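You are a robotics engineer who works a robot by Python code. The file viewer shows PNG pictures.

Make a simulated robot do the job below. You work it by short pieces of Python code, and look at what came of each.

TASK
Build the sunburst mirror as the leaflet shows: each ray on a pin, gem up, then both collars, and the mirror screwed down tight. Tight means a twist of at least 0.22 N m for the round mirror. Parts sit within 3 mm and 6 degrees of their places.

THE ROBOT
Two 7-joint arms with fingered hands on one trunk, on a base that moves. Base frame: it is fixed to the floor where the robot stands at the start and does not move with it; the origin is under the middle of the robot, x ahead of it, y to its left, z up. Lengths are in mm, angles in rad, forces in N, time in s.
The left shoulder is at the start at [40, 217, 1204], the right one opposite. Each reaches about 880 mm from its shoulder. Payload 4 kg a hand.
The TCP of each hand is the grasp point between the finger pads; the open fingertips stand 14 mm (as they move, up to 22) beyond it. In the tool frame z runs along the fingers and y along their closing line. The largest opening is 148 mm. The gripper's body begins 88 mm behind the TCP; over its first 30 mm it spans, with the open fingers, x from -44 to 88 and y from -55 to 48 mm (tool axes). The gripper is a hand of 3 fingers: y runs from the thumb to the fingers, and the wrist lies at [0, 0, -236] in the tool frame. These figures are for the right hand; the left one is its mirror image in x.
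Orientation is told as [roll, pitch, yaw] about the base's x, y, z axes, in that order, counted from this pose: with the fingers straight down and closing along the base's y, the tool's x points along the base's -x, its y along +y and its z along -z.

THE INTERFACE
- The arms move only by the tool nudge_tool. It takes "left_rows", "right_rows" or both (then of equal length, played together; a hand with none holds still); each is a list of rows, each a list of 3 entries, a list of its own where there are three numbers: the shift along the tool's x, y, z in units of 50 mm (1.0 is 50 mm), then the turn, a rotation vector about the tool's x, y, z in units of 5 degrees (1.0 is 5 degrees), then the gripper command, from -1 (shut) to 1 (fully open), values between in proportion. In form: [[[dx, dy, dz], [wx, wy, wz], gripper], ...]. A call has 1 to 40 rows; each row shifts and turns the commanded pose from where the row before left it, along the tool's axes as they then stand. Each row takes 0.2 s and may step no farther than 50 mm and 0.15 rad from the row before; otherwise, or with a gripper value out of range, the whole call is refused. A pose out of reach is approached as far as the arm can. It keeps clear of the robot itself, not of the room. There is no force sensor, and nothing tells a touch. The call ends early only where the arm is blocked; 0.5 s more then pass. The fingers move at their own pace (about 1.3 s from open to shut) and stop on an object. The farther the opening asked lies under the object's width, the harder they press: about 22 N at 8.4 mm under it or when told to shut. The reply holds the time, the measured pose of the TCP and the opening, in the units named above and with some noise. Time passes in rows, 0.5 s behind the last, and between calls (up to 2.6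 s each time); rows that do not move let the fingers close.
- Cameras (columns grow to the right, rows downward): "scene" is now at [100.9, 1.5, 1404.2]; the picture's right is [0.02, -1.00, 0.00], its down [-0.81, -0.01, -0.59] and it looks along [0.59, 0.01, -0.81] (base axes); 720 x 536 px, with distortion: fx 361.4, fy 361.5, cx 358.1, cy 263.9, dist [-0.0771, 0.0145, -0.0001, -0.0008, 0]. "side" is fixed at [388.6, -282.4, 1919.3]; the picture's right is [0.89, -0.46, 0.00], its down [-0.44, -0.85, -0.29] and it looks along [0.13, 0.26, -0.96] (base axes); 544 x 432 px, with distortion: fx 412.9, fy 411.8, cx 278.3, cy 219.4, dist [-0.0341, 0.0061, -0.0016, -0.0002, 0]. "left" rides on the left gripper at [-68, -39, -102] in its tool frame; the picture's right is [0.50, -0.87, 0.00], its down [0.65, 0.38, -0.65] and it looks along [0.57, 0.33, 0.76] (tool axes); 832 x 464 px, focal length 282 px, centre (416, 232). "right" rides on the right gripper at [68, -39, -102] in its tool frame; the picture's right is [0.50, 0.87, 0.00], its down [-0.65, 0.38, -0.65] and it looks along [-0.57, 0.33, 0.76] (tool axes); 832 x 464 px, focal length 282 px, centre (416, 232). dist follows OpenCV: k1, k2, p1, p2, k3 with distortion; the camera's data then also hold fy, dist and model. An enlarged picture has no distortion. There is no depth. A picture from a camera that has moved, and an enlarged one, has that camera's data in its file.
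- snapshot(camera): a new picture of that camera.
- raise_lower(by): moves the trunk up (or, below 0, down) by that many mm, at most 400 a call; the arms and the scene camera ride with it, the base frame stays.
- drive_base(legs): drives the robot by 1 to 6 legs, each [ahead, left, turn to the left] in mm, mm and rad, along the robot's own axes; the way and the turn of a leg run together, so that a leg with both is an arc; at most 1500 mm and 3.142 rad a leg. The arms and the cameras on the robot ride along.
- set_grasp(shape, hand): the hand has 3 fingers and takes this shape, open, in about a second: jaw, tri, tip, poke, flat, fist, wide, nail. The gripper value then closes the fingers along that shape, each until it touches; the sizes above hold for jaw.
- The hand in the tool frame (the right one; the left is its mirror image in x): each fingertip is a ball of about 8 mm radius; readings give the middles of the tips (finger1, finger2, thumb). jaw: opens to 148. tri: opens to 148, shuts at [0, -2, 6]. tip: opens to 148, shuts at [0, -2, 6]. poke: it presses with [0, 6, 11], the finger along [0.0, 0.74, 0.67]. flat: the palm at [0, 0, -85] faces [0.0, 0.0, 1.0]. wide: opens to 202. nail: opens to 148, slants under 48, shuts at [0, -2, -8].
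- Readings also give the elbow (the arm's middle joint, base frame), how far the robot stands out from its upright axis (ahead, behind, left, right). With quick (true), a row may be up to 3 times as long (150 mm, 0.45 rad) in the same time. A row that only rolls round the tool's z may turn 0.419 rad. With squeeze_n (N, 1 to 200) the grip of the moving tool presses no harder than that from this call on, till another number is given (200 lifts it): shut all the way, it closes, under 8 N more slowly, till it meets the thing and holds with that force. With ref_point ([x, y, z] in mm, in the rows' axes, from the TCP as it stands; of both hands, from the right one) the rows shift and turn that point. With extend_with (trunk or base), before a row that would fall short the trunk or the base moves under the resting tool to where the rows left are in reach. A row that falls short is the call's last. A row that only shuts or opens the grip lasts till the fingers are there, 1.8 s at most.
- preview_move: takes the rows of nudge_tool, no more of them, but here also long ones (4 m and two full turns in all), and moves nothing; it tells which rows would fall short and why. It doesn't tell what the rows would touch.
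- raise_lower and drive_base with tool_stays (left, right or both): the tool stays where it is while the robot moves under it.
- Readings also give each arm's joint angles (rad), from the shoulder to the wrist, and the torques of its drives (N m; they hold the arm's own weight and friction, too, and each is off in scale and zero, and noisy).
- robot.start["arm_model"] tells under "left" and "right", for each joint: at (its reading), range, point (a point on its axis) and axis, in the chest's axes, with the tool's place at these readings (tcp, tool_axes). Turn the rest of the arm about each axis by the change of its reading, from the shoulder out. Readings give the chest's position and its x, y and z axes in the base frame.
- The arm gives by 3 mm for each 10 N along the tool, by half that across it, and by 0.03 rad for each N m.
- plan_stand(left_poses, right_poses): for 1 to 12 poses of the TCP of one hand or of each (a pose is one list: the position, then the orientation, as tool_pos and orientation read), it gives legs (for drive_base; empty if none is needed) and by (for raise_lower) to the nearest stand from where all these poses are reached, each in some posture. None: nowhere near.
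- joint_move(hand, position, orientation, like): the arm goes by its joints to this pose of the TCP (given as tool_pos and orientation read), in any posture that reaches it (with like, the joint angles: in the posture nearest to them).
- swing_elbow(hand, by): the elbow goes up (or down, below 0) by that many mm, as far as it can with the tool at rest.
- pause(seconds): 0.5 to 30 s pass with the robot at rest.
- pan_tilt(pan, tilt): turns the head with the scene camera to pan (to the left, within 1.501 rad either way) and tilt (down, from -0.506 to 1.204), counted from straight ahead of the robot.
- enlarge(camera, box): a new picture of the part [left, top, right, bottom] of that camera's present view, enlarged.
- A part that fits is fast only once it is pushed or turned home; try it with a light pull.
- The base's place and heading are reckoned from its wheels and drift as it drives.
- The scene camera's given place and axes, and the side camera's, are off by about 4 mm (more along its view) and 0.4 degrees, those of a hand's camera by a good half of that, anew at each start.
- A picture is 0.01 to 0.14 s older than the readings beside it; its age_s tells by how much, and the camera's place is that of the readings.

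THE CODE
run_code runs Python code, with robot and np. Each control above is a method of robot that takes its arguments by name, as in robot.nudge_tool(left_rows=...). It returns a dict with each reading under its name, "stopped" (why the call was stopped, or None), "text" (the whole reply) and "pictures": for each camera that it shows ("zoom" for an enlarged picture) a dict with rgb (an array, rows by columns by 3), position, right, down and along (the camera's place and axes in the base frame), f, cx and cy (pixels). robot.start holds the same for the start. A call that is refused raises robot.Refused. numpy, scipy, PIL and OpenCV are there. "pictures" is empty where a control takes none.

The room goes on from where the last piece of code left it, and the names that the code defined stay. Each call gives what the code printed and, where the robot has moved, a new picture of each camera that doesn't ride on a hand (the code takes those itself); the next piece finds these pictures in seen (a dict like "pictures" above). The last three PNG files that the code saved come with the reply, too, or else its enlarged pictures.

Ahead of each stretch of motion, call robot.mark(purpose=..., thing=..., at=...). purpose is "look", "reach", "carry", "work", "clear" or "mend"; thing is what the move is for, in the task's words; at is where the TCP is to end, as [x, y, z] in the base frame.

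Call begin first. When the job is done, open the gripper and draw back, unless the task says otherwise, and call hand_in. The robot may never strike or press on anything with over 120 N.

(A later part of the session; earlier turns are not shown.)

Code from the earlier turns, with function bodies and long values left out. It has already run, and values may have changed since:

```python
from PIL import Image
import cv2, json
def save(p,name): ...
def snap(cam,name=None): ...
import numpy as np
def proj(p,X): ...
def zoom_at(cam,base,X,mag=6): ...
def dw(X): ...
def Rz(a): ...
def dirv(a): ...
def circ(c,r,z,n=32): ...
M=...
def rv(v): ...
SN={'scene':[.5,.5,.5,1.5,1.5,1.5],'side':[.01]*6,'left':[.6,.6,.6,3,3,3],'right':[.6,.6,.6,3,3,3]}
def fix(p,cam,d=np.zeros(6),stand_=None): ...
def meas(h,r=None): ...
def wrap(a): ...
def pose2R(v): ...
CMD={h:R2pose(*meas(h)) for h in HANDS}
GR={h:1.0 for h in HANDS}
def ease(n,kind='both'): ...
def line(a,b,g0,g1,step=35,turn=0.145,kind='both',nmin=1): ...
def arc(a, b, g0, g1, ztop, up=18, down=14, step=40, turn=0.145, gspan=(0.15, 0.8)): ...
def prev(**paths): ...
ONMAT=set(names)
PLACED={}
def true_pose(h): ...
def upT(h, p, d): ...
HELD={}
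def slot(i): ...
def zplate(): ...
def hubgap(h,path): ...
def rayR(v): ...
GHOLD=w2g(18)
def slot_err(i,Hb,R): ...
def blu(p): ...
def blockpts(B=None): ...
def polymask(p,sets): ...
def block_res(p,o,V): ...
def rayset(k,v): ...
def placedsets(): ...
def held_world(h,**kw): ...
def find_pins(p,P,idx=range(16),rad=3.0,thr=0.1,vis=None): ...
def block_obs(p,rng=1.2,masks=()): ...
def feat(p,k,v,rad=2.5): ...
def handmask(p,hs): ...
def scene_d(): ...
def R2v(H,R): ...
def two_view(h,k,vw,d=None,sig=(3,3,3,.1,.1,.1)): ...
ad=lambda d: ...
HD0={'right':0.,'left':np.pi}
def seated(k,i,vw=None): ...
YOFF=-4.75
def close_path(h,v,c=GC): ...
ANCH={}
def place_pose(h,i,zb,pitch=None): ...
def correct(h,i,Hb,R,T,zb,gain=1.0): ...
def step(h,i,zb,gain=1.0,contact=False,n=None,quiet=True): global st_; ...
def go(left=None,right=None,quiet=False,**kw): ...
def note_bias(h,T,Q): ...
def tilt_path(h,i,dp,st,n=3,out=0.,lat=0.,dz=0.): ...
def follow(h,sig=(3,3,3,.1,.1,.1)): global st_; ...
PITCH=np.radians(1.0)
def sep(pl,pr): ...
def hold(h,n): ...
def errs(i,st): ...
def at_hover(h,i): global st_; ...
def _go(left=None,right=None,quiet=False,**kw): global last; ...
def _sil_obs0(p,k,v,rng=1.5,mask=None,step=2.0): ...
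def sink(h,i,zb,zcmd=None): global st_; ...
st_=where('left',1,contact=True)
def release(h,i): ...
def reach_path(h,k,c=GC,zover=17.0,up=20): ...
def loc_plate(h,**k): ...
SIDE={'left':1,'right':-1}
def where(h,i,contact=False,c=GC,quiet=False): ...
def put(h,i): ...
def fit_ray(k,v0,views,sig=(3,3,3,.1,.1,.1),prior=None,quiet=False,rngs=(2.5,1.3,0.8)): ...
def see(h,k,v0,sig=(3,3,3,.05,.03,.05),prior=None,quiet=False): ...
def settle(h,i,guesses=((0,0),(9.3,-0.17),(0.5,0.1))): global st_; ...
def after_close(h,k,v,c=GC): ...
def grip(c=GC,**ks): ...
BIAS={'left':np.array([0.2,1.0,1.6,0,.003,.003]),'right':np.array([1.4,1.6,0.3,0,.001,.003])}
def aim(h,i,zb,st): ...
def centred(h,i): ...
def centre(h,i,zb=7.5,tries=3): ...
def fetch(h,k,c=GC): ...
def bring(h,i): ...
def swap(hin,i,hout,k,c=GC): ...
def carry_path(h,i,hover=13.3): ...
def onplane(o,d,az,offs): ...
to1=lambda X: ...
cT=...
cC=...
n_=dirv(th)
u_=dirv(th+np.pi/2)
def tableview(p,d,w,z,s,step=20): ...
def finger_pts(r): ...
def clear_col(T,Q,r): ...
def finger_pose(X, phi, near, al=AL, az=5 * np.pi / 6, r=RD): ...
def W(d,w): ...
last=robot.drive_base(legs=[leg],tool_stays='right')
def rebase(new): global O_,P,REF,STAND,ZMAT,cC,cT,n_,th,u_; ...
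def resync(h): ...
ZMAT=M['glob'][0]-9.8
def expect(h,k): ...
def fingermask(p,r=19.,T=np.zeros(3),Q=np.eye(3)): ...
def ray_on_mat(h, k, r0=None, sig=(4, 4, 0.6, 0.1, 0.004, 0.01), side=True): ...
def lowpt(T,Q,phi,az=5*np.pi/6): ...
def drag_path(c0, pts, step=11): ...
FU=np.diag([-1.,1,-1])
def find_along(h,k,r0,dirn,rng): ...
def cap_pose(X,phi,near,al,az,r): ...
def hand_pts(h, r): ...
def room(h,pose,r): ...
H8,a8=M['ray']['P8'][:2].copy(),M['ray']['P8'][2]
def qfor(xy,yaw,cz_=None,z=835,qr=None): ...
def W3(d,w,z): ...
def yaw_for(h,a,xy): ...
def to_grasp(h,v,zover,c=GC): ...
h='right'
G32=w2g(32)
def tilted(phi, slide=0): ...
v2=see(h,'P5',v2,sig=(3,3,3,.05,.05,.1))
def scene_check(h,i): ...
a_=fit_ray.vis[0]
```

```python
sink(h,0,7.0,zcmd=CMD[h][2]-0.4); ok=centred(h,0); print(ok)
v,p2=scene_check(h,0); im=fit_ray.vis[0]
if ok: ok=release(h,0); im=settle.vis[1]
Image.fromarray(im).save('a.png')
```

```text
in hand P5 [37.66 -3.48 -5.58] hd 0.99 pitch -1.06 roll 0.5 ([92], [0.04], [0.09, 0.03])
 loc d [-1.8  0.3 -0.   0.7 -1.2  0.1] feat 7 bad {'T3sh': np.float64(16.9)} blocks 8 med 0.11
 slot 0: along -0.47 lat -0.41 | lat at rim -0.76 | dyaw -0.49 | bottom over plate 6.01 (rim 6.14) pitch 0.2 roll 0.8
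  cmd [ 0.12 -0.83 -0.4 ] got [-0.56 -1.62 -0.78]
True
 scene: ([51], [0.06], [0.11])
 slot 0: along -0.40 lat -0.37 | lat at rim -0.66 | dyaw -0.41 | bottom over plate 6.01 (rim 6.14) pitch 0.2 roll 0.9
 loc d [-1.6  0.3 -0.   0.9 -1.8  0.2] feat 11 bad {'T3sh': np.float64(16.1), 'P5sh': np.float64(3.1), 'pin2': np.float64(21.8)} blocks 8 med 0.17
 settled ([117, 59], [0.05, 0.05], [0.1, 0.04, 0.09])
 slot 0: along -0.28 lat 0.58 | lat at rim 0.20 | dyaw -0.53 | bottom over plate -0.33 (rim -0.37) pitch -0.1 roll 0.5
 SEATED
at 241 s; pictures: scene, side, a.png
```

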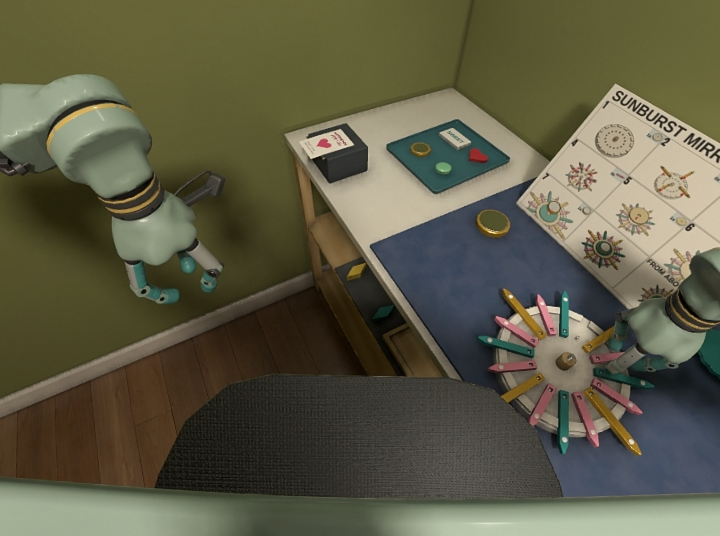

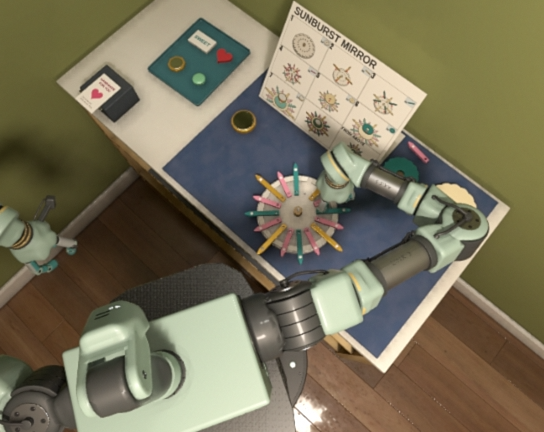

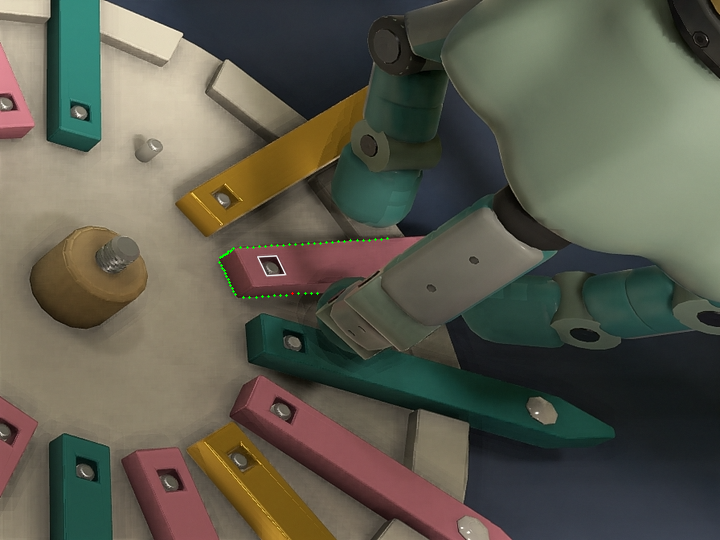

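```python
HD0[h]=0.; SIDE[h]=-1
y8=CMD[h][3]+wrap(a8-CMD[h][3])
A_=np.r_[W(505,262),975,y8,0,0]
p=arc(CMD[h],A_,GR[h],G32,975,up=25,step=40,gspan=(0.2,0.6))
p=p[:3]+[(np.r_[q[:2],np.interp(i,[0,len(p)-4],[p[2][0][2]+4,975]),q[3:]],g) for i,(q,g) in enumerate(p[3:])]
for q,g in p: print(dw(q)[0].round(0),q[2].round(1),np.degrees(q[3]).round(0),room(h,q,24))
for c in (34,38):
  for off in (-2,0):
    t=np.r_[H8+c*dirv(a8)-Rz(y8)[:2,1]*(YOFF+off),ZMAT+15,y8,0,0]; print(c,off,dw(t).round(1),room(h,t,24),room(h,t,17.5))
print(prev(right=p)); save(snap('right'),'r.png')
```

```text
[259. 395.] 853.5 174.0 {'wall': 257, 'leaflet': 94, 'teal': 125.1, 'cream': 210.7}
[259. 395.] 862.2 174.0 {'wall': 257, 'leaflet': 98, 'teal': 127.5, 'cream': 213.4}
[259. 395.] 873.5 174.0 {'wall': 257, 'leaflet': 104, 'teal': 131.4, 'cream': 217.1}
[264. 392.] 877.5 173.0 {'wall': 251, 'leaflet': 101, 'teal': 128.0, 'cream': 213.1}
[275. 387.] 883.6 169.0 {'wall': 240, 'leaflet': 94, 'teal': 121.1, 'cream': 204.6}
[292. 378.] 889.7 165.0 {'wall': 224, 'leaflet': 83, 'teal': 110.9, 'cream': 191.0}
[308. 369.] 895.8 160.0 {'wall': 208, 'leaflet': 73, 'teal': 100.5, 'cream': 178.3}
[324. 360.] 901.9 155.0 {'wall': 193, 'leaflet': 65, 'teal': 91.2, 'cream': 166.8}
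[341. 351.] 908.0 150.0 {'wall': 179, 'leaflet': 56, 'teal': 84.4, 'cream': 156.4}
[357. 342.] 914.1 145.0 {'wall': 165, 'leaflet': 43, 'teal': 80.1, 'cream': 147.4}
[374. 333.] 920.1 140.0 {'wall': 152, 'leaflet': 31, 'teal': 78.1, 'cream': 140.0}
[390. 324.] 926.2 135.0 {'wall': 139, 'leaflet': 23, 'teal': 81.3, 'cream': 133.5}
[407. 315.] 932.3 130.0 {'wall': 127, 'leaflet': 24, 'teal': 87.3, 'cream': 127.5}
[423. 306.] 938.4 125.0 {'wall': 116, 'leaflet': 31, 'teal': 93.3, 'cream': 123.4}
[439. 298.] 944.5 120.0 {'wall': 104, 'leaflet': 42, 'teal': 99.3, 'cream': 121.1}
[456. 289.] 950.6 115.0 {'wall': 94, 'leaflet': 42, 'teal': 105.4, 'cream': 120.8}
[472. 280.] 956.7 110.0 {'wall': 83, 'leaflet': 40, 'teal': 111.6, 'cream': 122.1}
[489. 271.] 962.8 105.0 {'wall': 67, 'leaflet': 39, 'teal': 117.7, 'cream': 125.0}
[500. 265.] 968.9 102.0 {'wall': 57, 'leaflet': 39, 'teal': 123.8, 'cream': 129.5}
[505. 262.] 975.0 100.0 {'wall': 51, 'leaflet': 41, 'teal': 129.9, 'cream': 134.9}
34 -2 [[550.1 306.8]] {'wall': 6, 'leaflet': -7, 'teal': 7.1, 'cream': 65.7} {'wall': 8, 'leaflet': -5, 'teal': 9.0, 'cream': 68.1}
34 0 [[552.1 306.5]] {'wall': 4, 'leaflet': -6, 'teal': 9.1, 'cream': 66.1} {'wall': 6, 'leaflet': -4, 'teal': 11.0, 'cream': 68.5}
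38 -2 [[550.8 310.7]] {'wall': 6, 'leaflet': -11, 'teal': 6.6, 'cream': 69.4} {'wall': 8, 'leaflet': -9, 'teal': 8.8, 'cream': 71.8}
38 0 [[552.8 310.4]] {'wall': 4, 'leaflet': -10, 'teal': 8.6, 'cream': 69.7} {'wall': 6, 'leaflet': -8, 'teal': 10.7, 'cream': 72.1}
every row is in reach
right fingertips at the last pose, as now bent (base frame): [[973.0, -81.0, 969.0], [966.0, -44.0, 971.0], [1002.0, -57.0, 969.0]]
at 241 s; pictures: scene, side, r.png
```

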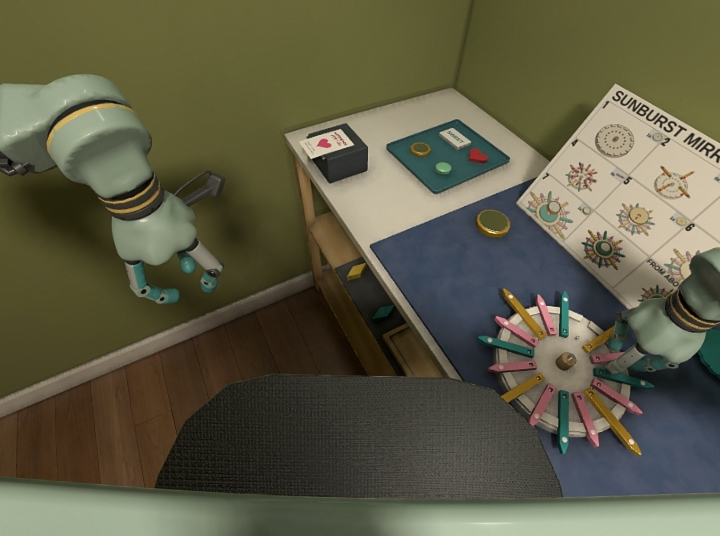

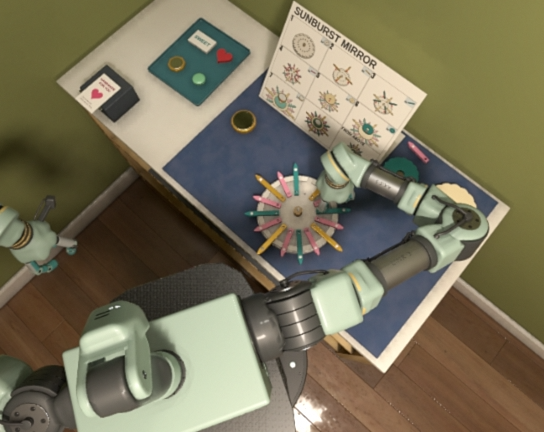

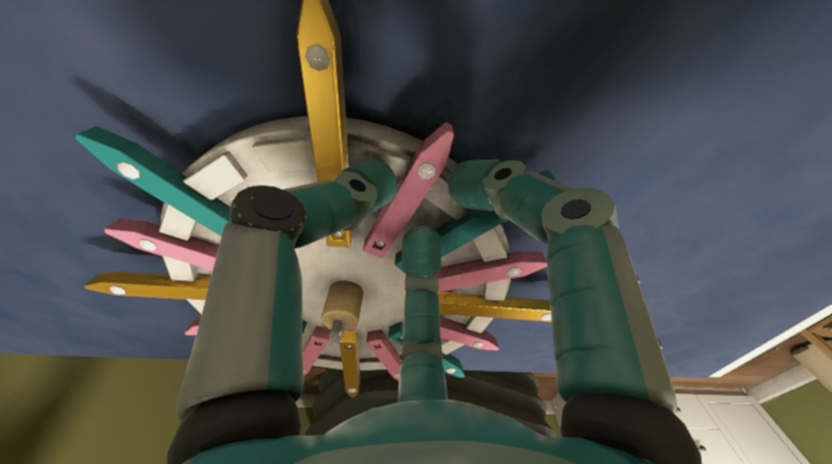

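```python
n=len(p)-3
p2=p[:3]+[(q+np.r_[-25*np.sin(np.pi*(i+.5)/n)*u_,0,0,0,0],g) for i,(q,g) in enumerate(p[3:-1])]+[p[-1]]
print(min(room(h,q,24)['leaflet'] for q,g in p2))
robot.mark(purpose='reach',thing='pink ray',at=np.r_[H8+34*dirv(a8),ZMAT+15].tolist()); go(right=p2)
z0=last['chest position'][2]; r0=meas(h)[0].copy(); l0=meas('left')[0].copy()
last=robot.raise_lower(by=-90); print(last['stopped'],last['chest position'],meas(h)[0]-r0)
dz=last['chest position'][2]-z0; CMD['left'][2]+=dz; resync(h); print(CMD[h],dz)
save(snap('right'),'r.png'); 
ps=fix(snap('side'),'side'); pz=fix(zoom_at('side',ps,np.array([W3(505,300,1080)]),3),'side'); save(pz,'a.png')
```

```text
41
right t=246 [978.8 -59.5 975.9] yaw 100.3 err [0.6 3.  0.9] [ 4. -1.  7.] w 30.4 q [ 0.41  1.48 -0.22  1.14 -2.45  2.12  0.09]
None [221.1, -266.4, 1115.2] [ -0.3   0.1 -88.7]
[978.18 -61.58 887.07   1.75   0.     0.  ] -86.0
at 248 s; pictures: scene, side, r.png, a.png
```

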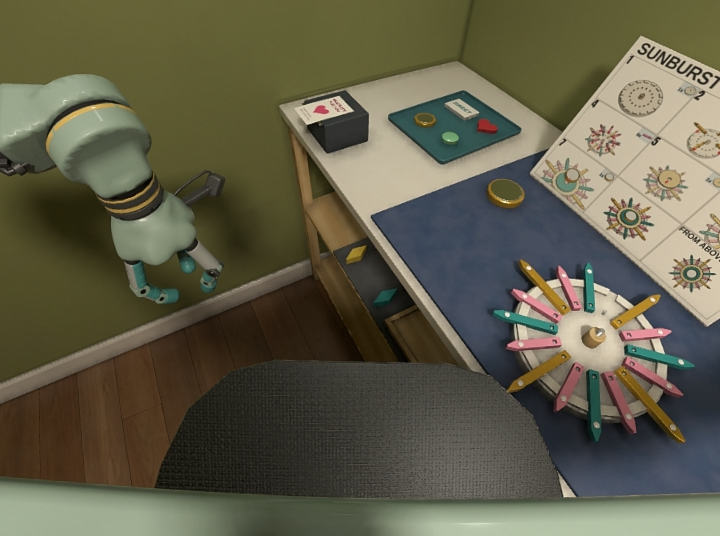

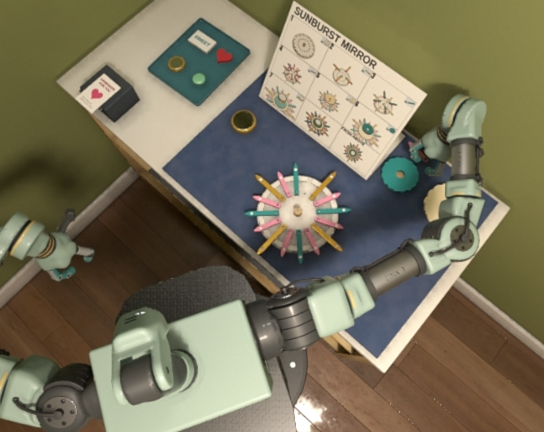

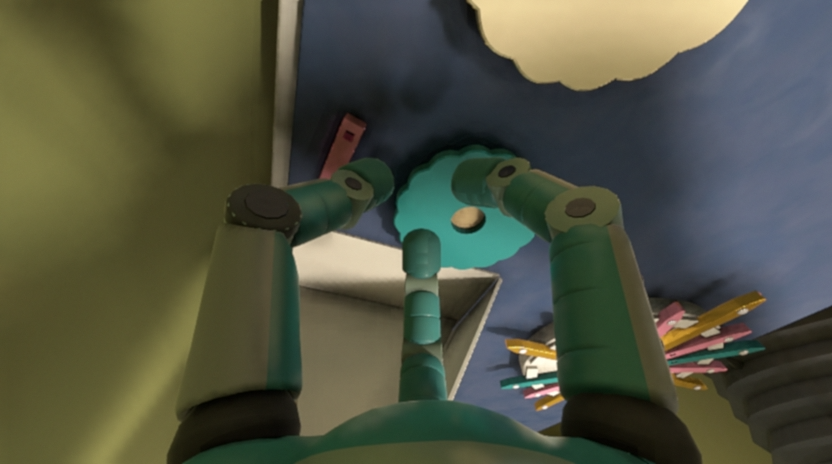

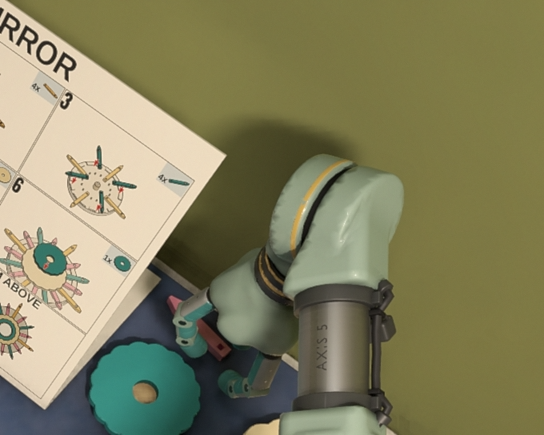

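```python
T,Q=upT(h,snap(h),np.zeros(6)); wc=T+Q@[0,0,236]; print(dw(wc),wc[2],last['right_joint angles'],dw(np.array(last['right_elbow'])),last['right_elbow'][2])
pz=fix(zoom_at('side',ps,np.array([wc-[0,0,30]]),4),'side')
im=pz['rgb'].copy()
def pl(im,p,X,c,closed=True): cv2.polylines(im,[np.round(np.clip(proj(p,np.array(X)),-4000,4000)*16).astype(np.int32)],closed,c,1,cv2.LINE_AA,4)
pl(im,pz,circ(wc,50,wc[2],48),(255,0,0)); pl(im,pz,circ(wc,2,wc[2],8),(255,0,0)); pl(im,pz,[W3(388,361,808),W3(536,361,1072),W3(536,500,1072)],(0,0,255),False)
pl(im,pz,[W3(622,150,wc[2]),W3(622,400,wc[2])],(255,255,0),False); pl(im,pz,[W3(400,361,wc[2]),W3(622,361,wc[2])],(0,255,255),False)
Image.fromarray(cv2.resize(im,None,fx=2,fy=2,interpolation=cv2.INTER_CUBIC)).save('a.png')
M['ray']['P8']=np.r_[H8,a8]; v,T,Q=ray_on_mat(h,'P8'); Image.fromarray(fit_ray.vis[0]).save('b.png')
# wall base line and table edge in the hand camera
pr=fix(snap(h),h); im=pr['rgb'].copy()
for d_,c_ in ((622,(255,0,0)),(600,(0,255,0))): pl(im,pr,[W3(d_,w_,806) for w_ in np.arange(130,420,20)],c_,False)
pl(im,pr,circ(cT,54,830.4,48),(255,255,0)); pl(im,pr,circ(cC,74,830.4,48),(255,255,0))
Image.fromarray(im).save('c.png')
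```

```text
[[509.13 261.75]] 1123.5414372360883 [0.356, 1.464, -0.131, 1.141, -2.496, 2.149, 0.072] [[267.72 119.07]] 1084.6
P8 at [551.7 271.1] z -0.1 heading 80.1 moved [ 1.  -0.7] ([54], [0.07], [0.15])
at 248 s; pictures: a.png, b.png, c.png
```

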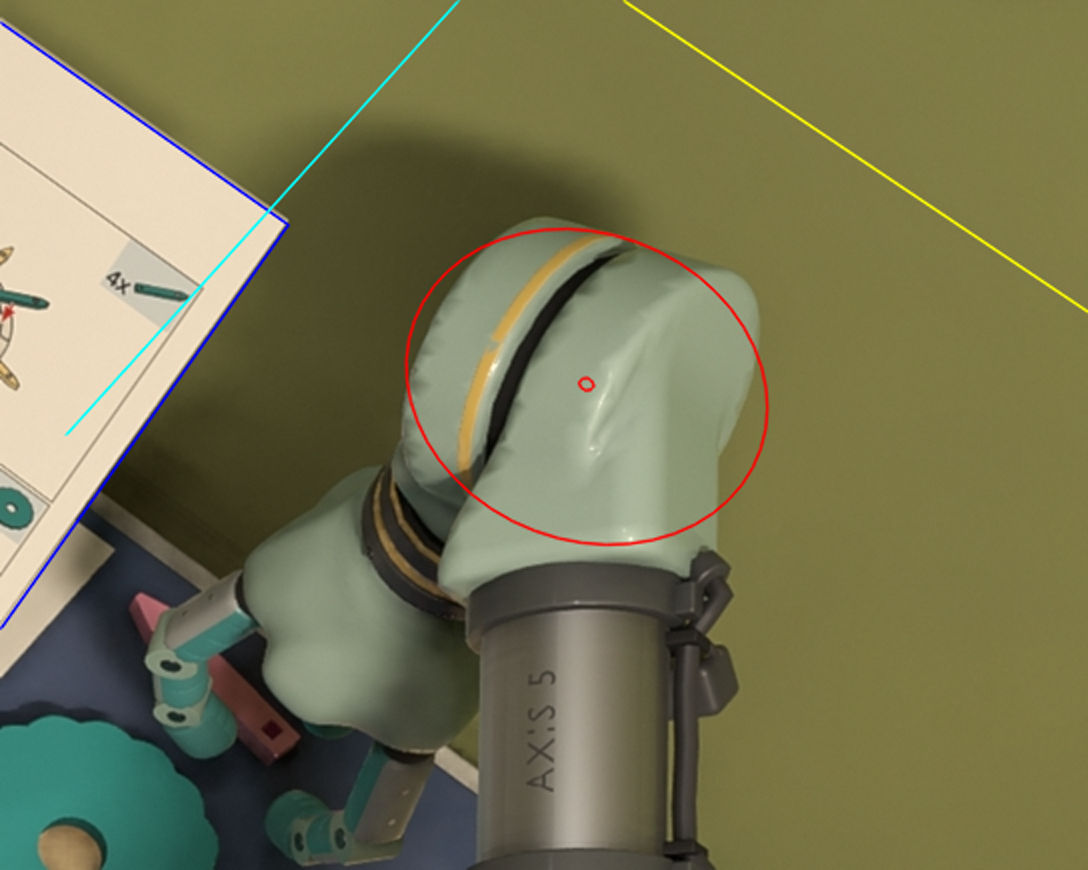

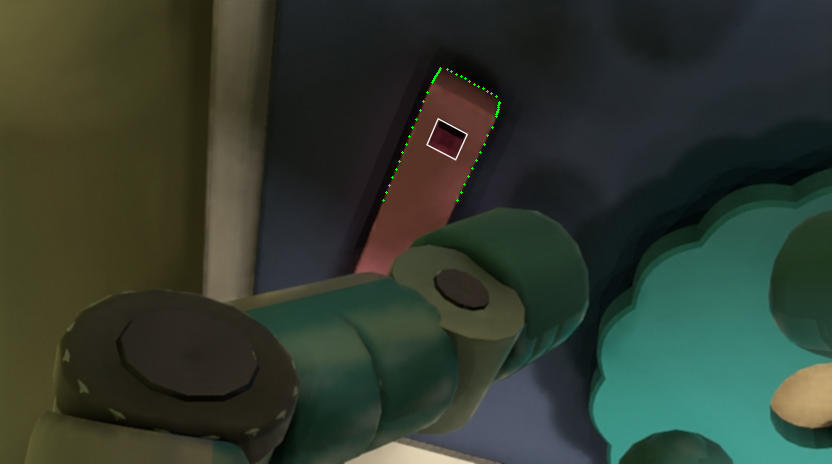

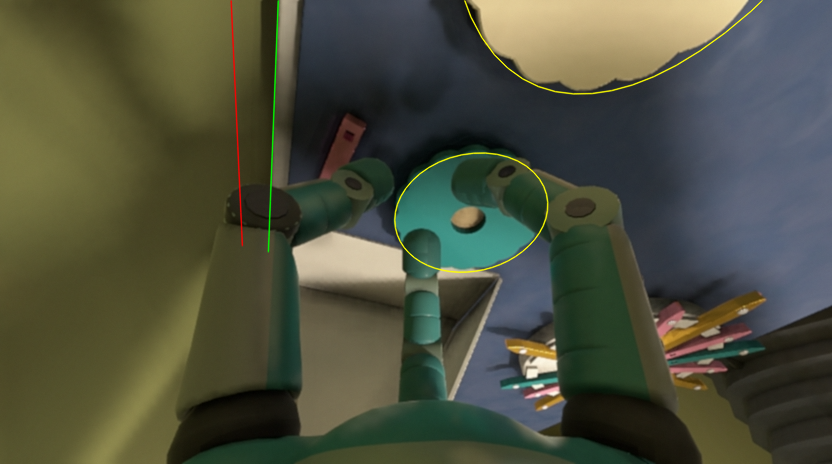

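```python
M['ray']['P8']=np.r_[v[:2],v[3]]; H8=v[:2].copy(); a8=v[3]; y8=CMD[h][3]+wrap(a8-CMD[h][3]); LE=np.radians(2.5); om=-LE*dirv(a8+np.pi/2); C8=32
tg=np.r_[H8+C8*dirv(a8)-Rz(y8)[:2,1]*(YOFF-1.5),ZMAT+16.3,y8,om]
Qg=pose2R(tg)@FU; print(dw(tg),dw(tg[:3]+Qg@[0,0,236]),room(h,tg,24))
hov=tg+np.r_[-3*n_-3*u_,21,0,0,0]; hov[:3]-=T-CMD[h][:3]; print(T-CMD[h][:3])
p=line(CMD[h],hov,G32,G32,step=20)
p=[(np.r_[q[:2],CMD[h][2]+(hov[2]-CMD[h][2])*((q[2]-CMD[h][2])/(hov[2]-CMD[h][2]))**1.8,q[3:]],g) for q,g in p]
for q,g in p: print(dw(q)[0].round(0),q[2].round(1),room(h,q+BIAS[h],24))
print(prev(right=p)); save(snap('right'),'r.png')
```

```text
[[551.11 303.73]] [[549.33 293.59]] {'wall': 6, 'leaflet': -2, 'teal': 9.0, 'cream': 61.9}
[2.48 1.02 0.47]
[509. 266.] 886.6 {'wall': 46, 'leaflet': 33, 'teal': 42.1, 'cream': 57.7}
[515. 272.] 883.6 {'wall': 39, 'leaflet': 27, 'teal': 39.2, 'cream': 60.7}
[525. 282.] 875.1 {'wall': 29, 'leaflet': 18, 'teal': 31.2, 'cream': 62.8}
[535. 291.] 862.1 {'wall': 19, 'leaflet': 9, 'teal': 20.6, 'cream': 63.2}
[542. 297.] 851.3 {'wall': 13, 'leaflet': 3, 'teal': 14.8, 'cream': 65.0}
[545. 301.] 845.2 {'wall': 9, 'leaflet': 0, 'teal': 13.6, 'cream': 66.5}
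every row is in reach
right fingertips at the last pose, as now bent (base frame): [[997.0, -32.0, 838.0], [991.0, 7.0, 840.0], [1029.0, -7.0, 839.0]]
at 248 s; pictures: scene, side, r.png
```

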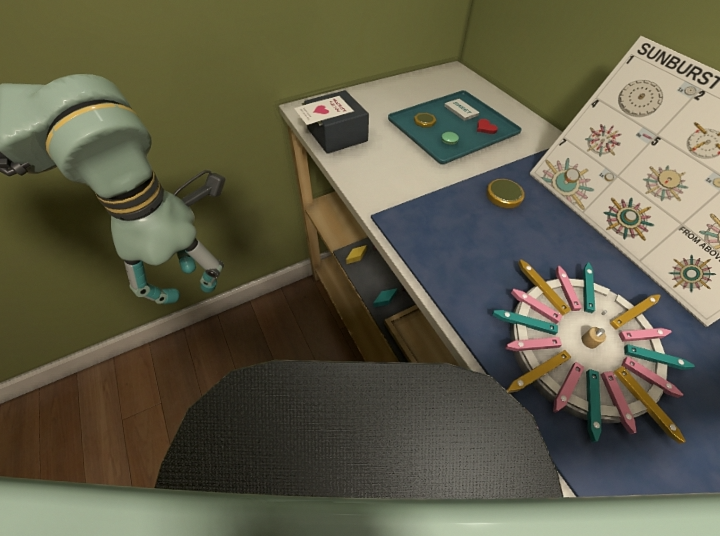

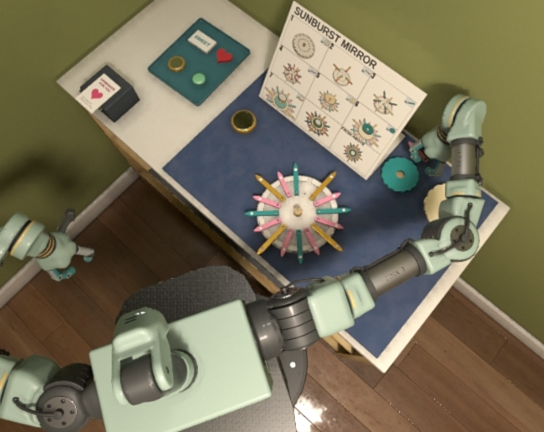

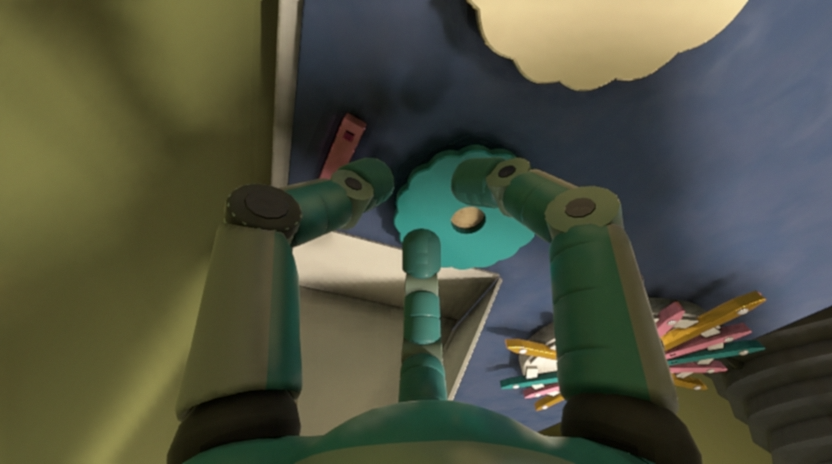

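```python
robot.mark(purpose='reach',thing='pink ray',at=tg[:3].tolist()); go(right=p)
v,T,Q=ray_on_mat(h,'P8'); Image.fromarray(fit_ray.vis[0]).save('b.png')
wc=T+Q@[0,0,236]; print('tcp',dw(T),T[2]-ZMAT,'wrist',dw(wc),wc[2],last['right_elbow'])
ps=fix(snap('side'),'side'); pz=fix(zoom_at('side',ps,np.array([wc-[0,0,70]]),4),'side'); im=pz['rgb'].copy()
pl(im,pz,circ(wc,50,wc[2],48),(255,0,0)); pl(im,pz,[W3(622,150,wc[2]),W3(622,400,wc[2])],(255,255,0),False)
Image.fromarray(cv2.resize(im,None,fx=2,fy=2,interpolation=cv2.INTER_CUBIC)).save('a.png'); save(snap(h),'r.png')
```

```text
right t=251 [1005.8  -11.3  843.6] yaw 99.8 err [ 2.6  1.2 -1.6] [-1. -2.  1.] w 30.4 q [ 0.91  1.28 -0.59  0.81 -2.59  2.05 -0.03]
P8 at [551.1 271.6] z 0.7 heading 80.0 moved [-0.7  0.3] ([107], [0.02], [0.13])
tcp [[548.62 299.66]] 37.61517300337073 wrist [[546.94 289.76]] 1081.7840914192818 [797.6, -210.7, 1060.4]
at 251 s; pictures: scene, side, b.png, a.png, r.png
```

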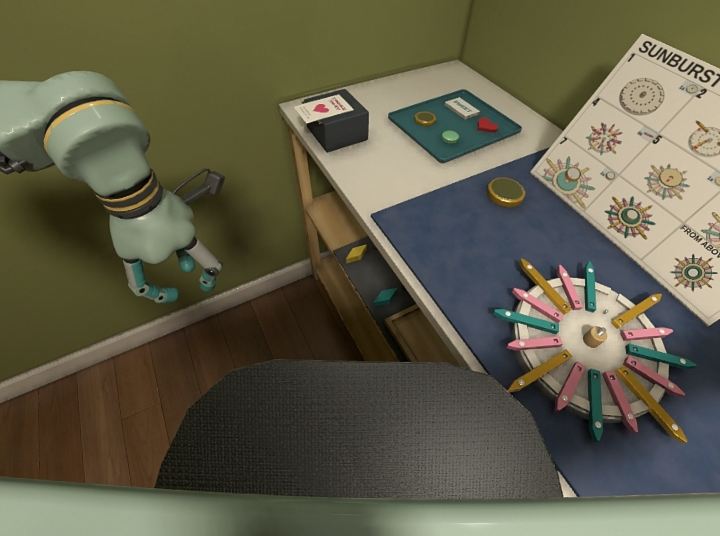

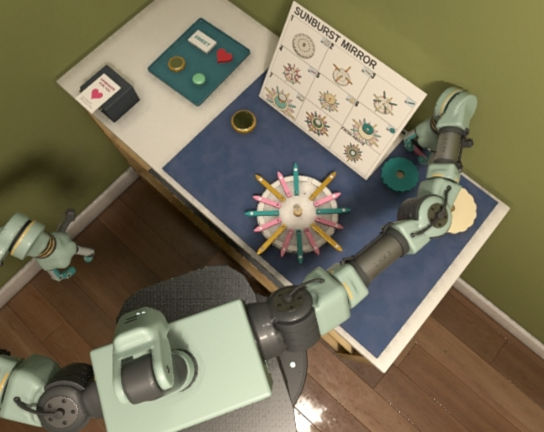

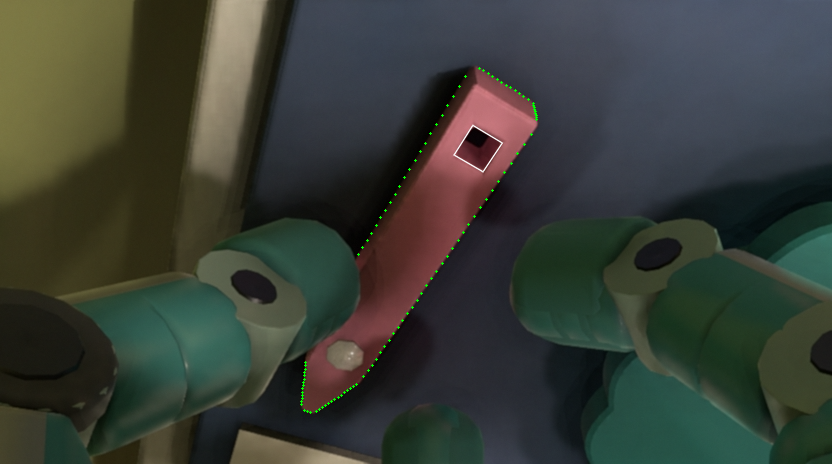

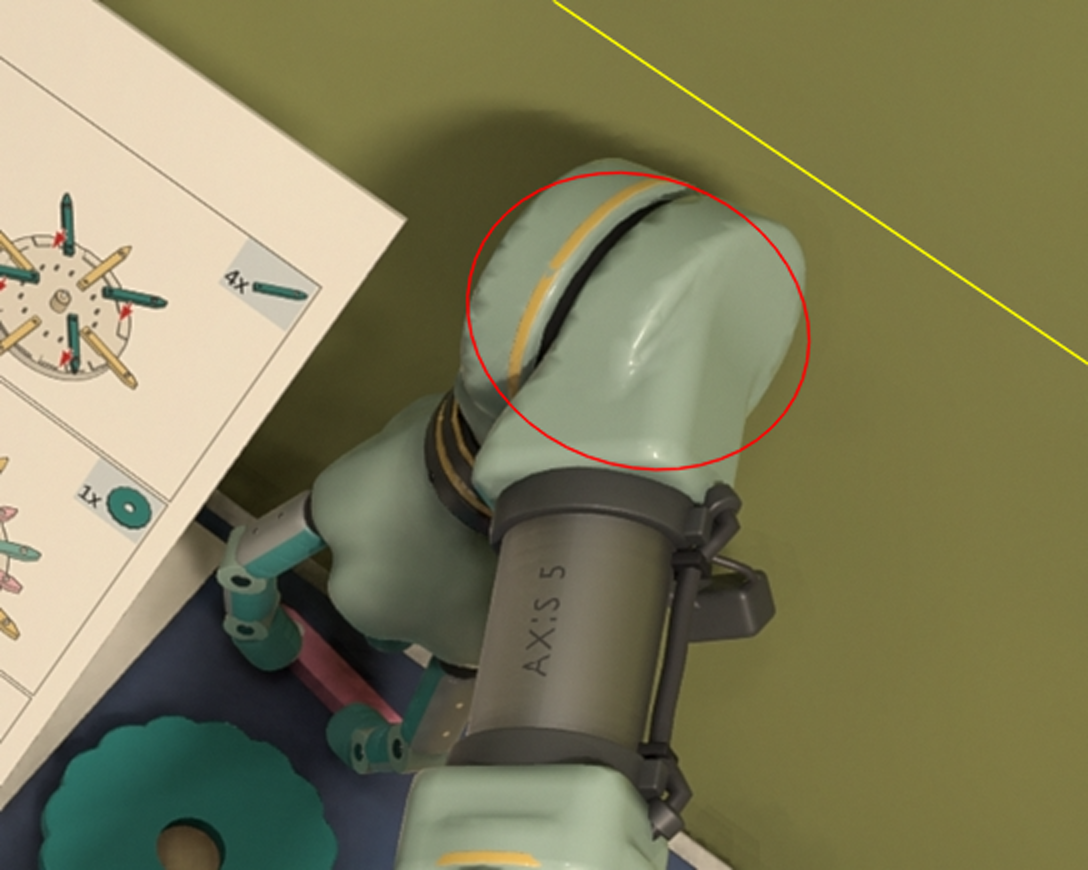

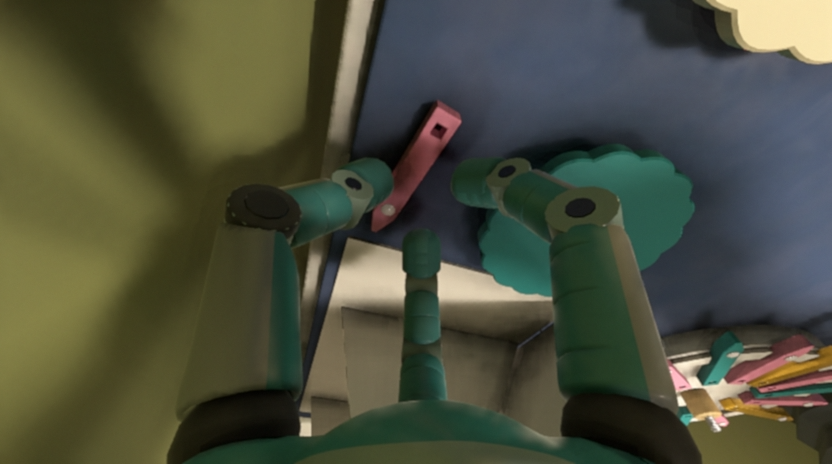

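```python
H8=v[:2].copy(); a8=v[3]; C8=34.; c0=CMD[h].copy()
dy=wrap(a8-np.arctan2(Q[1,0],Q[0,0]))
want=np.r_[H8+C8*dirv(a8)+5.6*dirv(a8+np.pi/2),v[2]-9.8+17.3]
t=c0+np.r_[want-T,dy,0,0]; print((t-c0).round(2))
m=t.copy(); m[2]=c0[2]-4
go(right=[((c0+m)/2,G32),(m,G32),(t+[0,0,9,0,0,0],G32),(t+[0,0,3,0,0,0],G32),(t,G32)])
M['ray']['P8']=np.r_[H8,a8]; v,T,Q=ray_on_mat(h,'P8',sig=(4,4,2,.1,.004,.01)); Image.fromarray(fit_ray.vis[0]).save('b.png')
vh=R2v(Q.T@(v[:3]-T),Q.T@rayR(v)); print('in hand',vh[:3],np.degrees(vh[3:]),'tcp over mat',T[2]-v[2]+9.8,T[2]-ZMAT,last['right_fingertips'])
```

```text
[  0.55   7.04 -19.6    0.     0.     0.  ]
right t=252 [1006.2   -3.7  826.6] yaw 99.8 err [2.4 1.8 1. ] [-3. -4.  1.] w 30.4 q [ 0.96  1.26 -0.72  0.75 -2.48  1.94  0.02]
P8 at [550.8 272.3] z -0.1 heading 80.1 moved [-0.6  0.5] ([119], [0.03], [0.16])
in hand [-35.91  -5.33  -5.32] [ 0.07 -2.31 -0.1 ] tcp over mat 16.61292330939266 16.474200677838894 [[20.6, 12.1, 5.4], [-20.5, 10.3, 6.1], [-0.2, -24.7, 6.1]]
at 252 s; pictures: scene, side, b.png
```

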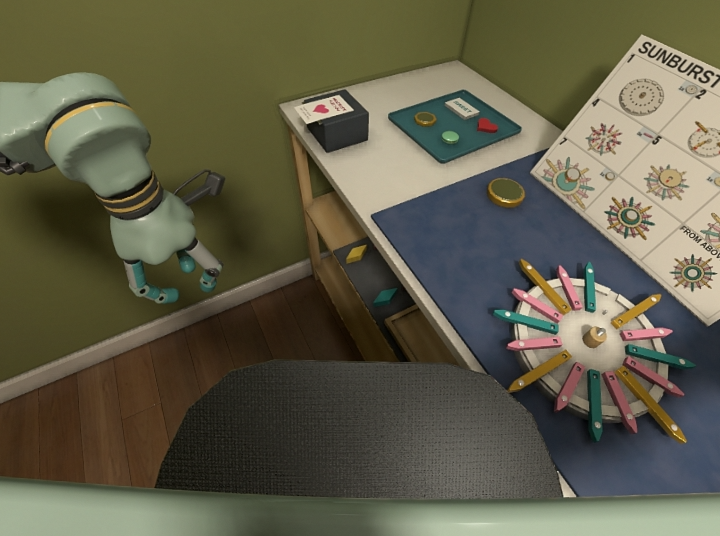

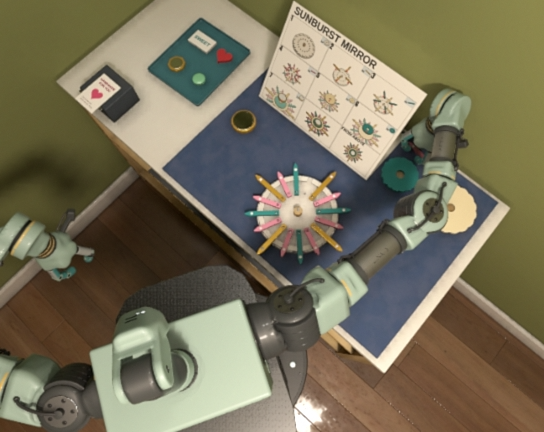

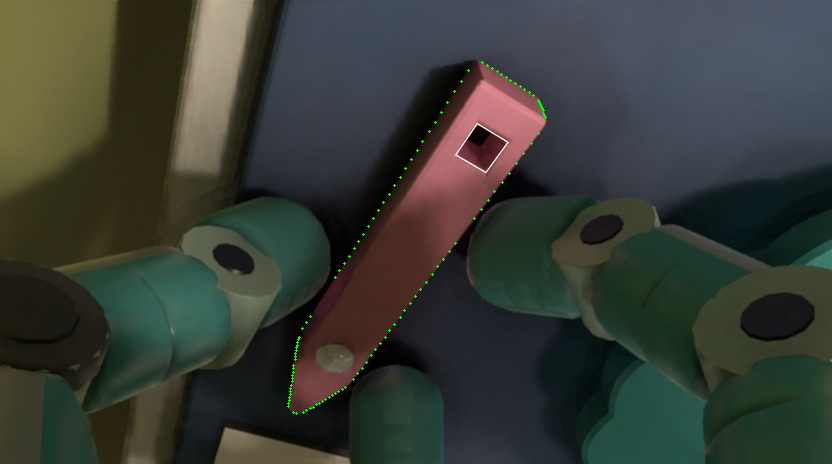

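```python
t=CMD[h]+np.r_[0,0,-1.7,0,0,0]
go(right=[(t,G32),(t,G32),(t,GHOLD)],squeeze_n=2)
v0=vh.copy(); v0[1]=-4.2; v0[2]+=1.2
vf=see(h,'P8',v0,sig=(3,3,3,.05,.02,.05)); print(last['right_fingertips'],last['right_width'],true_pose(h)[2]-ZMAT)
Image.fromarray(fit_ray.vis[0]).save('b.png')
ONMAT.discard('P8'); HELD[h]=('P8',vf); ANCH[h]=vf.copy()
def place_pose(h,i,zb,pitch=None):
    k,v=HELD[h]; pitch=(PITCH-v[4]*0.7) if pitch is None else pitch
    xy,a=slot(i); y,q7_,e=yaw_for(h,a-wrap(v[3]-HD0[h]),xy+40*dirv(a))
    if abs(q7_)>2.9 or e>.5: print('WARN q7',np.degrees(q7_),e)
    w=-pitch*dirv(a+np.pi/2); Q=rv(np.r_[w,0])@Rz(y)
    return np.r_[np.r_[xy,zb]-Q@(v[:3]-[0,0,9.8]),y,w]
t=place_pose(h,2,zplate()+13.3)-BIAS[h]; t[2]+=0.3; print(dw(t),t,yaw_for(h,slot(2)[1],t[:2]))
```

```text
right t=253 [1005.6   -3.9  824. ] yaw 99.8 err [1.8 1.6 0.1] [-3. -4.  1.] w 18.8 q [ 0.96  1.27 -0.72  0.76 -2.47  1.94  0.02]
 in hand P8 [-35.09  -3.56  -5.18] hd -0.67 pitch -1.78 roll -0.6 ([92], [0.02], [0.11])
[[14.1, 8.3, 6.2], [-13.8, 9.2, 5.5], [0.1, -17.8, 6.5]] 18.8 16.693878271330505
[[258.81 479.  ]] [673.1   58.24 857.8    0.73   0.02  -0.03] (np.float64(0.715651232085631), np.float64(2.1909459434097416), np.float64(1.0829448949548732e-06))
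at 253 s; pictures: scene, side, b.png
```

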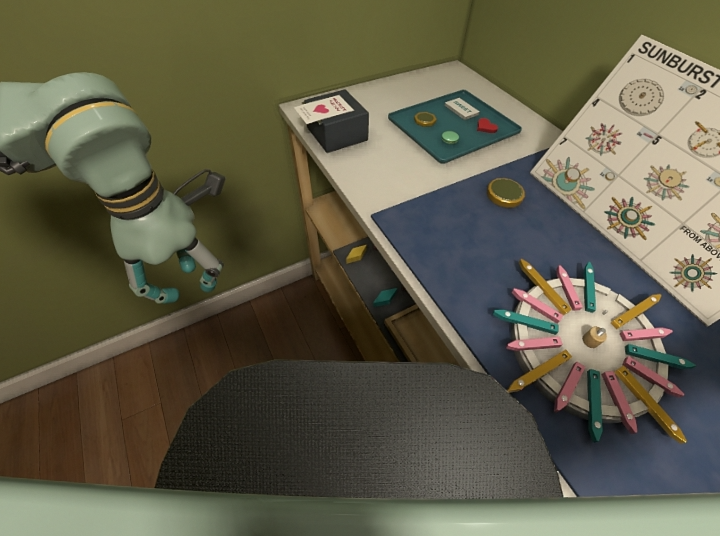

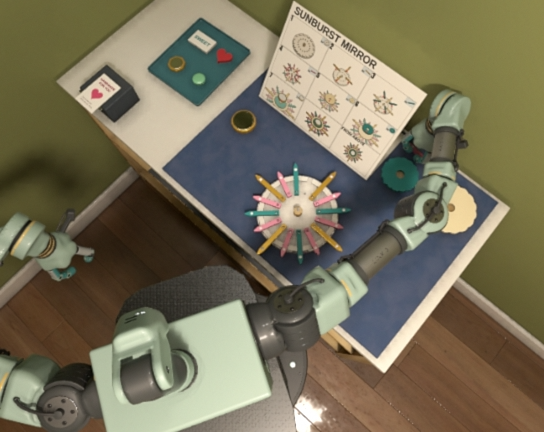

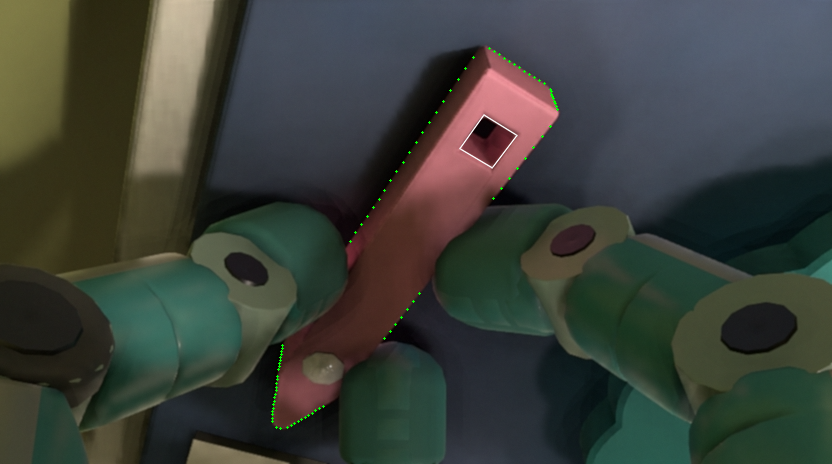

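```python
from scipy.interpolate import PchipInterpolator
def spline(ways,g0,g1=None,step=35,turn=0.14,gspan=(0.1,0.6),nmin=2):
    Wp=np.array(ways,float); g1=g0 if g1 is None else g1
    d=np.diff(Wp,axis=0); L=np.maximum(np.linalg.norm(d[:,:3],axis=1)/step,np.linalg.norm(d[:,3:],axis=1)/turn); s=np.r_[0,np.cumsum(L)]/L.sum(); f=PchipInterpolator(s,Wp); n=nmin
    while True:
        t=ease(n); P_=f(t); dd=np.diff(np.vstack([Wp[0],P_]),axis=0)
        if np.linalg.norm(dd[:,:3],axis=1).max()<=step and np.linalg.norm(dd[:,3:],axis=1).max()<=turn: break
        n+=1
    return [(q,g0+(g1-g0)*np.clip((s_-gspan[0])/(gspan[1]-gspan[0]),0,1)) for q,s_ in zip(P_,t)]
c0=CMD[h].copy(); g=GR[h]
l1=c0+np.r_[-1*n_-2*u_,5,0,0,0]; l2=c0+np.r_[-2*n_-5*u_,14,0,0,0]
mix=lambda s: c0[3:]+(t[3:]-c0[3:])*s
ways=[l2,np.r_[W(543,294),858,c0[3:]],np.r_[W(510,277),880,mix(.05)],np.r_[W(420,272),884,mix(.25)],np.r_[W(330,315),880,mix(.5)],np.r_[W(280,400),874,mix(.8)],np.r_[W(262,465),868,mix(.98)],t]
p=spline(ways,g,step=30)
for q,_ in p: print(dw(q)[0].round(0),q[2].round(1),np.degrees(q[3]).round(0),room(h,q+BIAS[h],17))
print(hubgap(h,p))
robot.mark(purpose='carry',thing='pink ray',at=t[:3].tolist()); go(right=[(l1,g),(l2,g)],quiet=True)
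v2=see(h,'P8',vf,sig=(3,3,3,.05,.05,.1)); Image.fromarray(fit_ray.vis[0]).save('b.png'); print(last['right_width'])
```

```text
[545. 299.] 847.3 100.0 {'wall': 12, 'leaflet': 4, 'teal': 17.5, 'cream': 69.9}
[541. 292.] 861.8 100.0 {'wall': 16, 'leaflet': 11, 'teal': 24.9, 'cream': 68.8}
[519. 280.] 877.6 98.0 {'wall': 38, 'leaflet': 22, 'teal': 32.6, 'cream': 65.0}
[494. 273.] 881.4 95.0 {'wall': 64, 'leaflet': 29, 'teal': 35.9, 'cream': 61.5}
[466. 268.] 883.0 92.0 {'wall': 93, 'leaflet': 33, 'teal': 37.6, 'cream': 60.3}
[437. 268.] 883.8 88.0 {'wall': 123, 'leaflet': 37, 'teal': 38.4, 'cream': 65.1}
[411. 275.] 883.9 84.0 {'wall': 150, 'leaflet': 42, 'teal': 39.1, 'cream': 73.2}
[386. 286.] 883.2 80.0 {'wall': 178, 'leaflet': 46, 'teal': 38.4, 'cream': 84.9}
[360. 298.] 881.9 76.0 {'wall': 205, 'leaflet': 56, 'teal': 43.1, 'cream': 100.5}
[336. 311.] 880.4 72.0 {'wall': 231, 'leaflet': 69, 'teal': 56.5, 'cream': 118.8}
[317. 327.] 879.0 68.0 {'wall': 253, 'leaflet': 80, 'teal': 70.9, 'cream': 139.0}
[301. 350.] 877.5 63.0 {'wall': 272, 'leaflet': 86, 'teal': 85.1, 'cream': 163.0}
[289. 377.] 875.7 58.0 {'wall': 285, 'leaflet': 92, 'teal': 101.7, 'cream': 188.4}
[279. 403.] 873.8 53.0 {'wall': 296, 'leaflet': 102, 'teal': 120.0, 'cream': 212.7}
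[271. 429.] 872.1 48.0 {'wall': 305, 'leaflet': 110, 'teal': 139.6, 'cream': 237.5}
[264. 456.] 869.5 44.0 {'wall': 312, 'leaflet': 112, 'teal': 158.8, 'cream': 261.7}
[260. 472.] 864.2 42.0 {'wall': 316, 'leaflet': 112, 'teal': 169.0, 'cream': 275.1}
[259. 479.] 857.8 42.0 {'wall': 318, 'leaflet': 110, 'teal': 172.1, 'cream': 280.1}
47.85756198831154
 in hand P8 [-35.05  -3.37  -5.31] hd -0.99 pitch -1.94 roll -0.2 ([92], [0.03], [0.05])
19.8
at 254 s; pictures: scene, side, b.png
```

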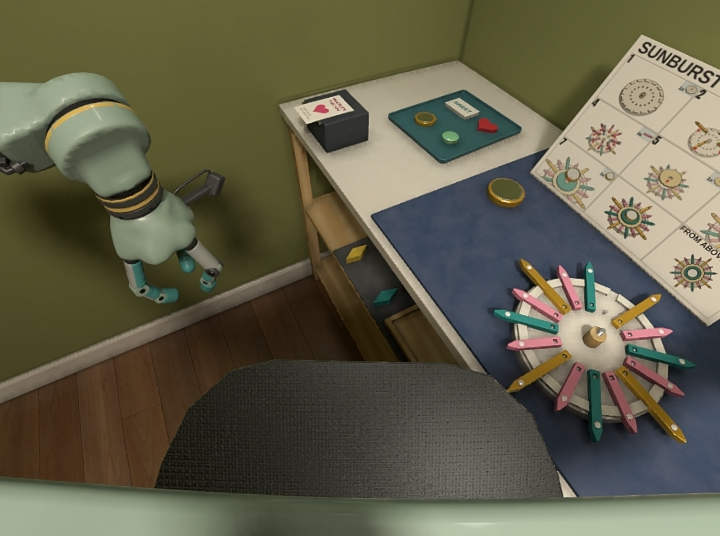

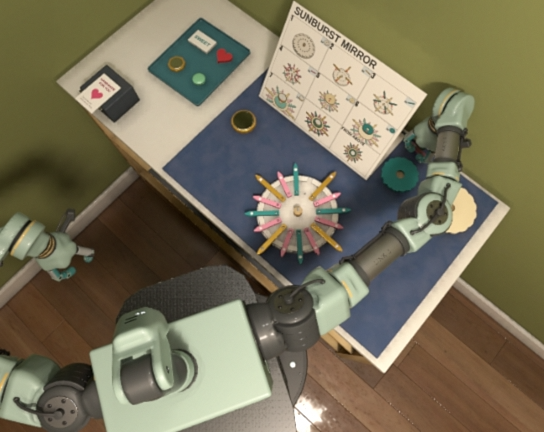

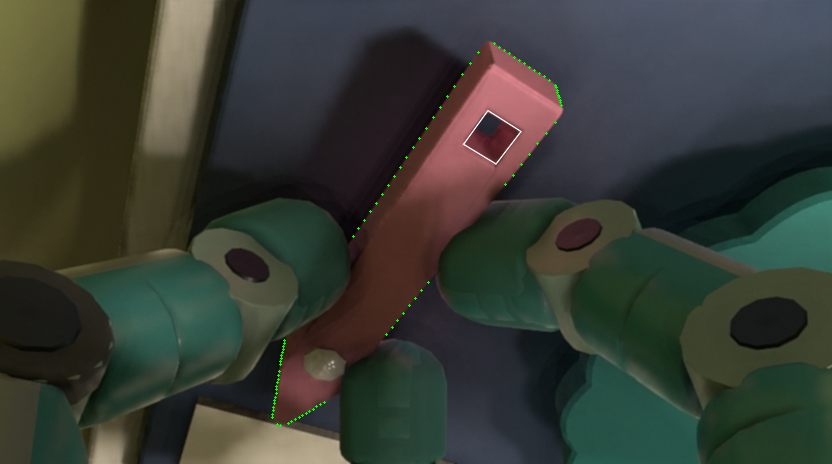

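```python
HELD[h]=('P8',v2); ANCH[h]=v2.copy()
txt=prev(right=p); print(txt)
assert 'every row is in reach' in txt
go(right=p); print(last['right_elbow'],last['chest position'])
v2=see(h,'P8',v2,sig=(3,3,3,.05,.05,.1)); HELD[h]=('P8',v2); ANCH[h]=v2.copy()
at_hover(h,2); print(fit_ray.q, loc_plate.txt)
Image.fromarray(fit_ray.vis[0][:,130:720]).save('a.png'); Image.fromarray(loc_plate.vis).save('b.png')
```

```text
every row is in reach
right fingertips at the last pose, as now bent (base frame): [[658.0, 58.0, 852.0], [681.0, 76.0, 852.0], [688.0, 48.0, 851.0]]
right t=259 [675.6  61.  856.9] yaw 41.7 err [ 2.5  2.8 -0.9] [-0.  3.  3.] w 19.4 q [ 0.89  1.23 -0.8   2.07 -2.52  2.19  2.22]
[791.6, -193.8, 1043.1] [219.6, -264.3, 1114.8]
 in hand P8 [-34.79  -3.21  -6.19] hd -1.29 pitch -1.73 roll 1.4 ([95], [0.03], [0.02, 0.05])
 in hand P8 [-34.79  -3.24  -6.19] hd -1.27 pitch -1.74 roll 1.6 ([96], [0.04], [0.0, 0.04])
 slot 2: along 1.32 lat 0.38 | lat at rim -0.15 | dyaw -0.74 | bottom over plate 10.93 (rim 11.43) pitch 0.7 roll 1.8
([96], [0.04], [0.0, 0.04])  loc d [-0.1  0.8 -0.2  1.   1.4  1.4] feat 8 bad {'G1sh': np.float64(2.2)} blocks 53 med 0.05
at 259 s; pictures: scene, side, a.png, b.png
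```

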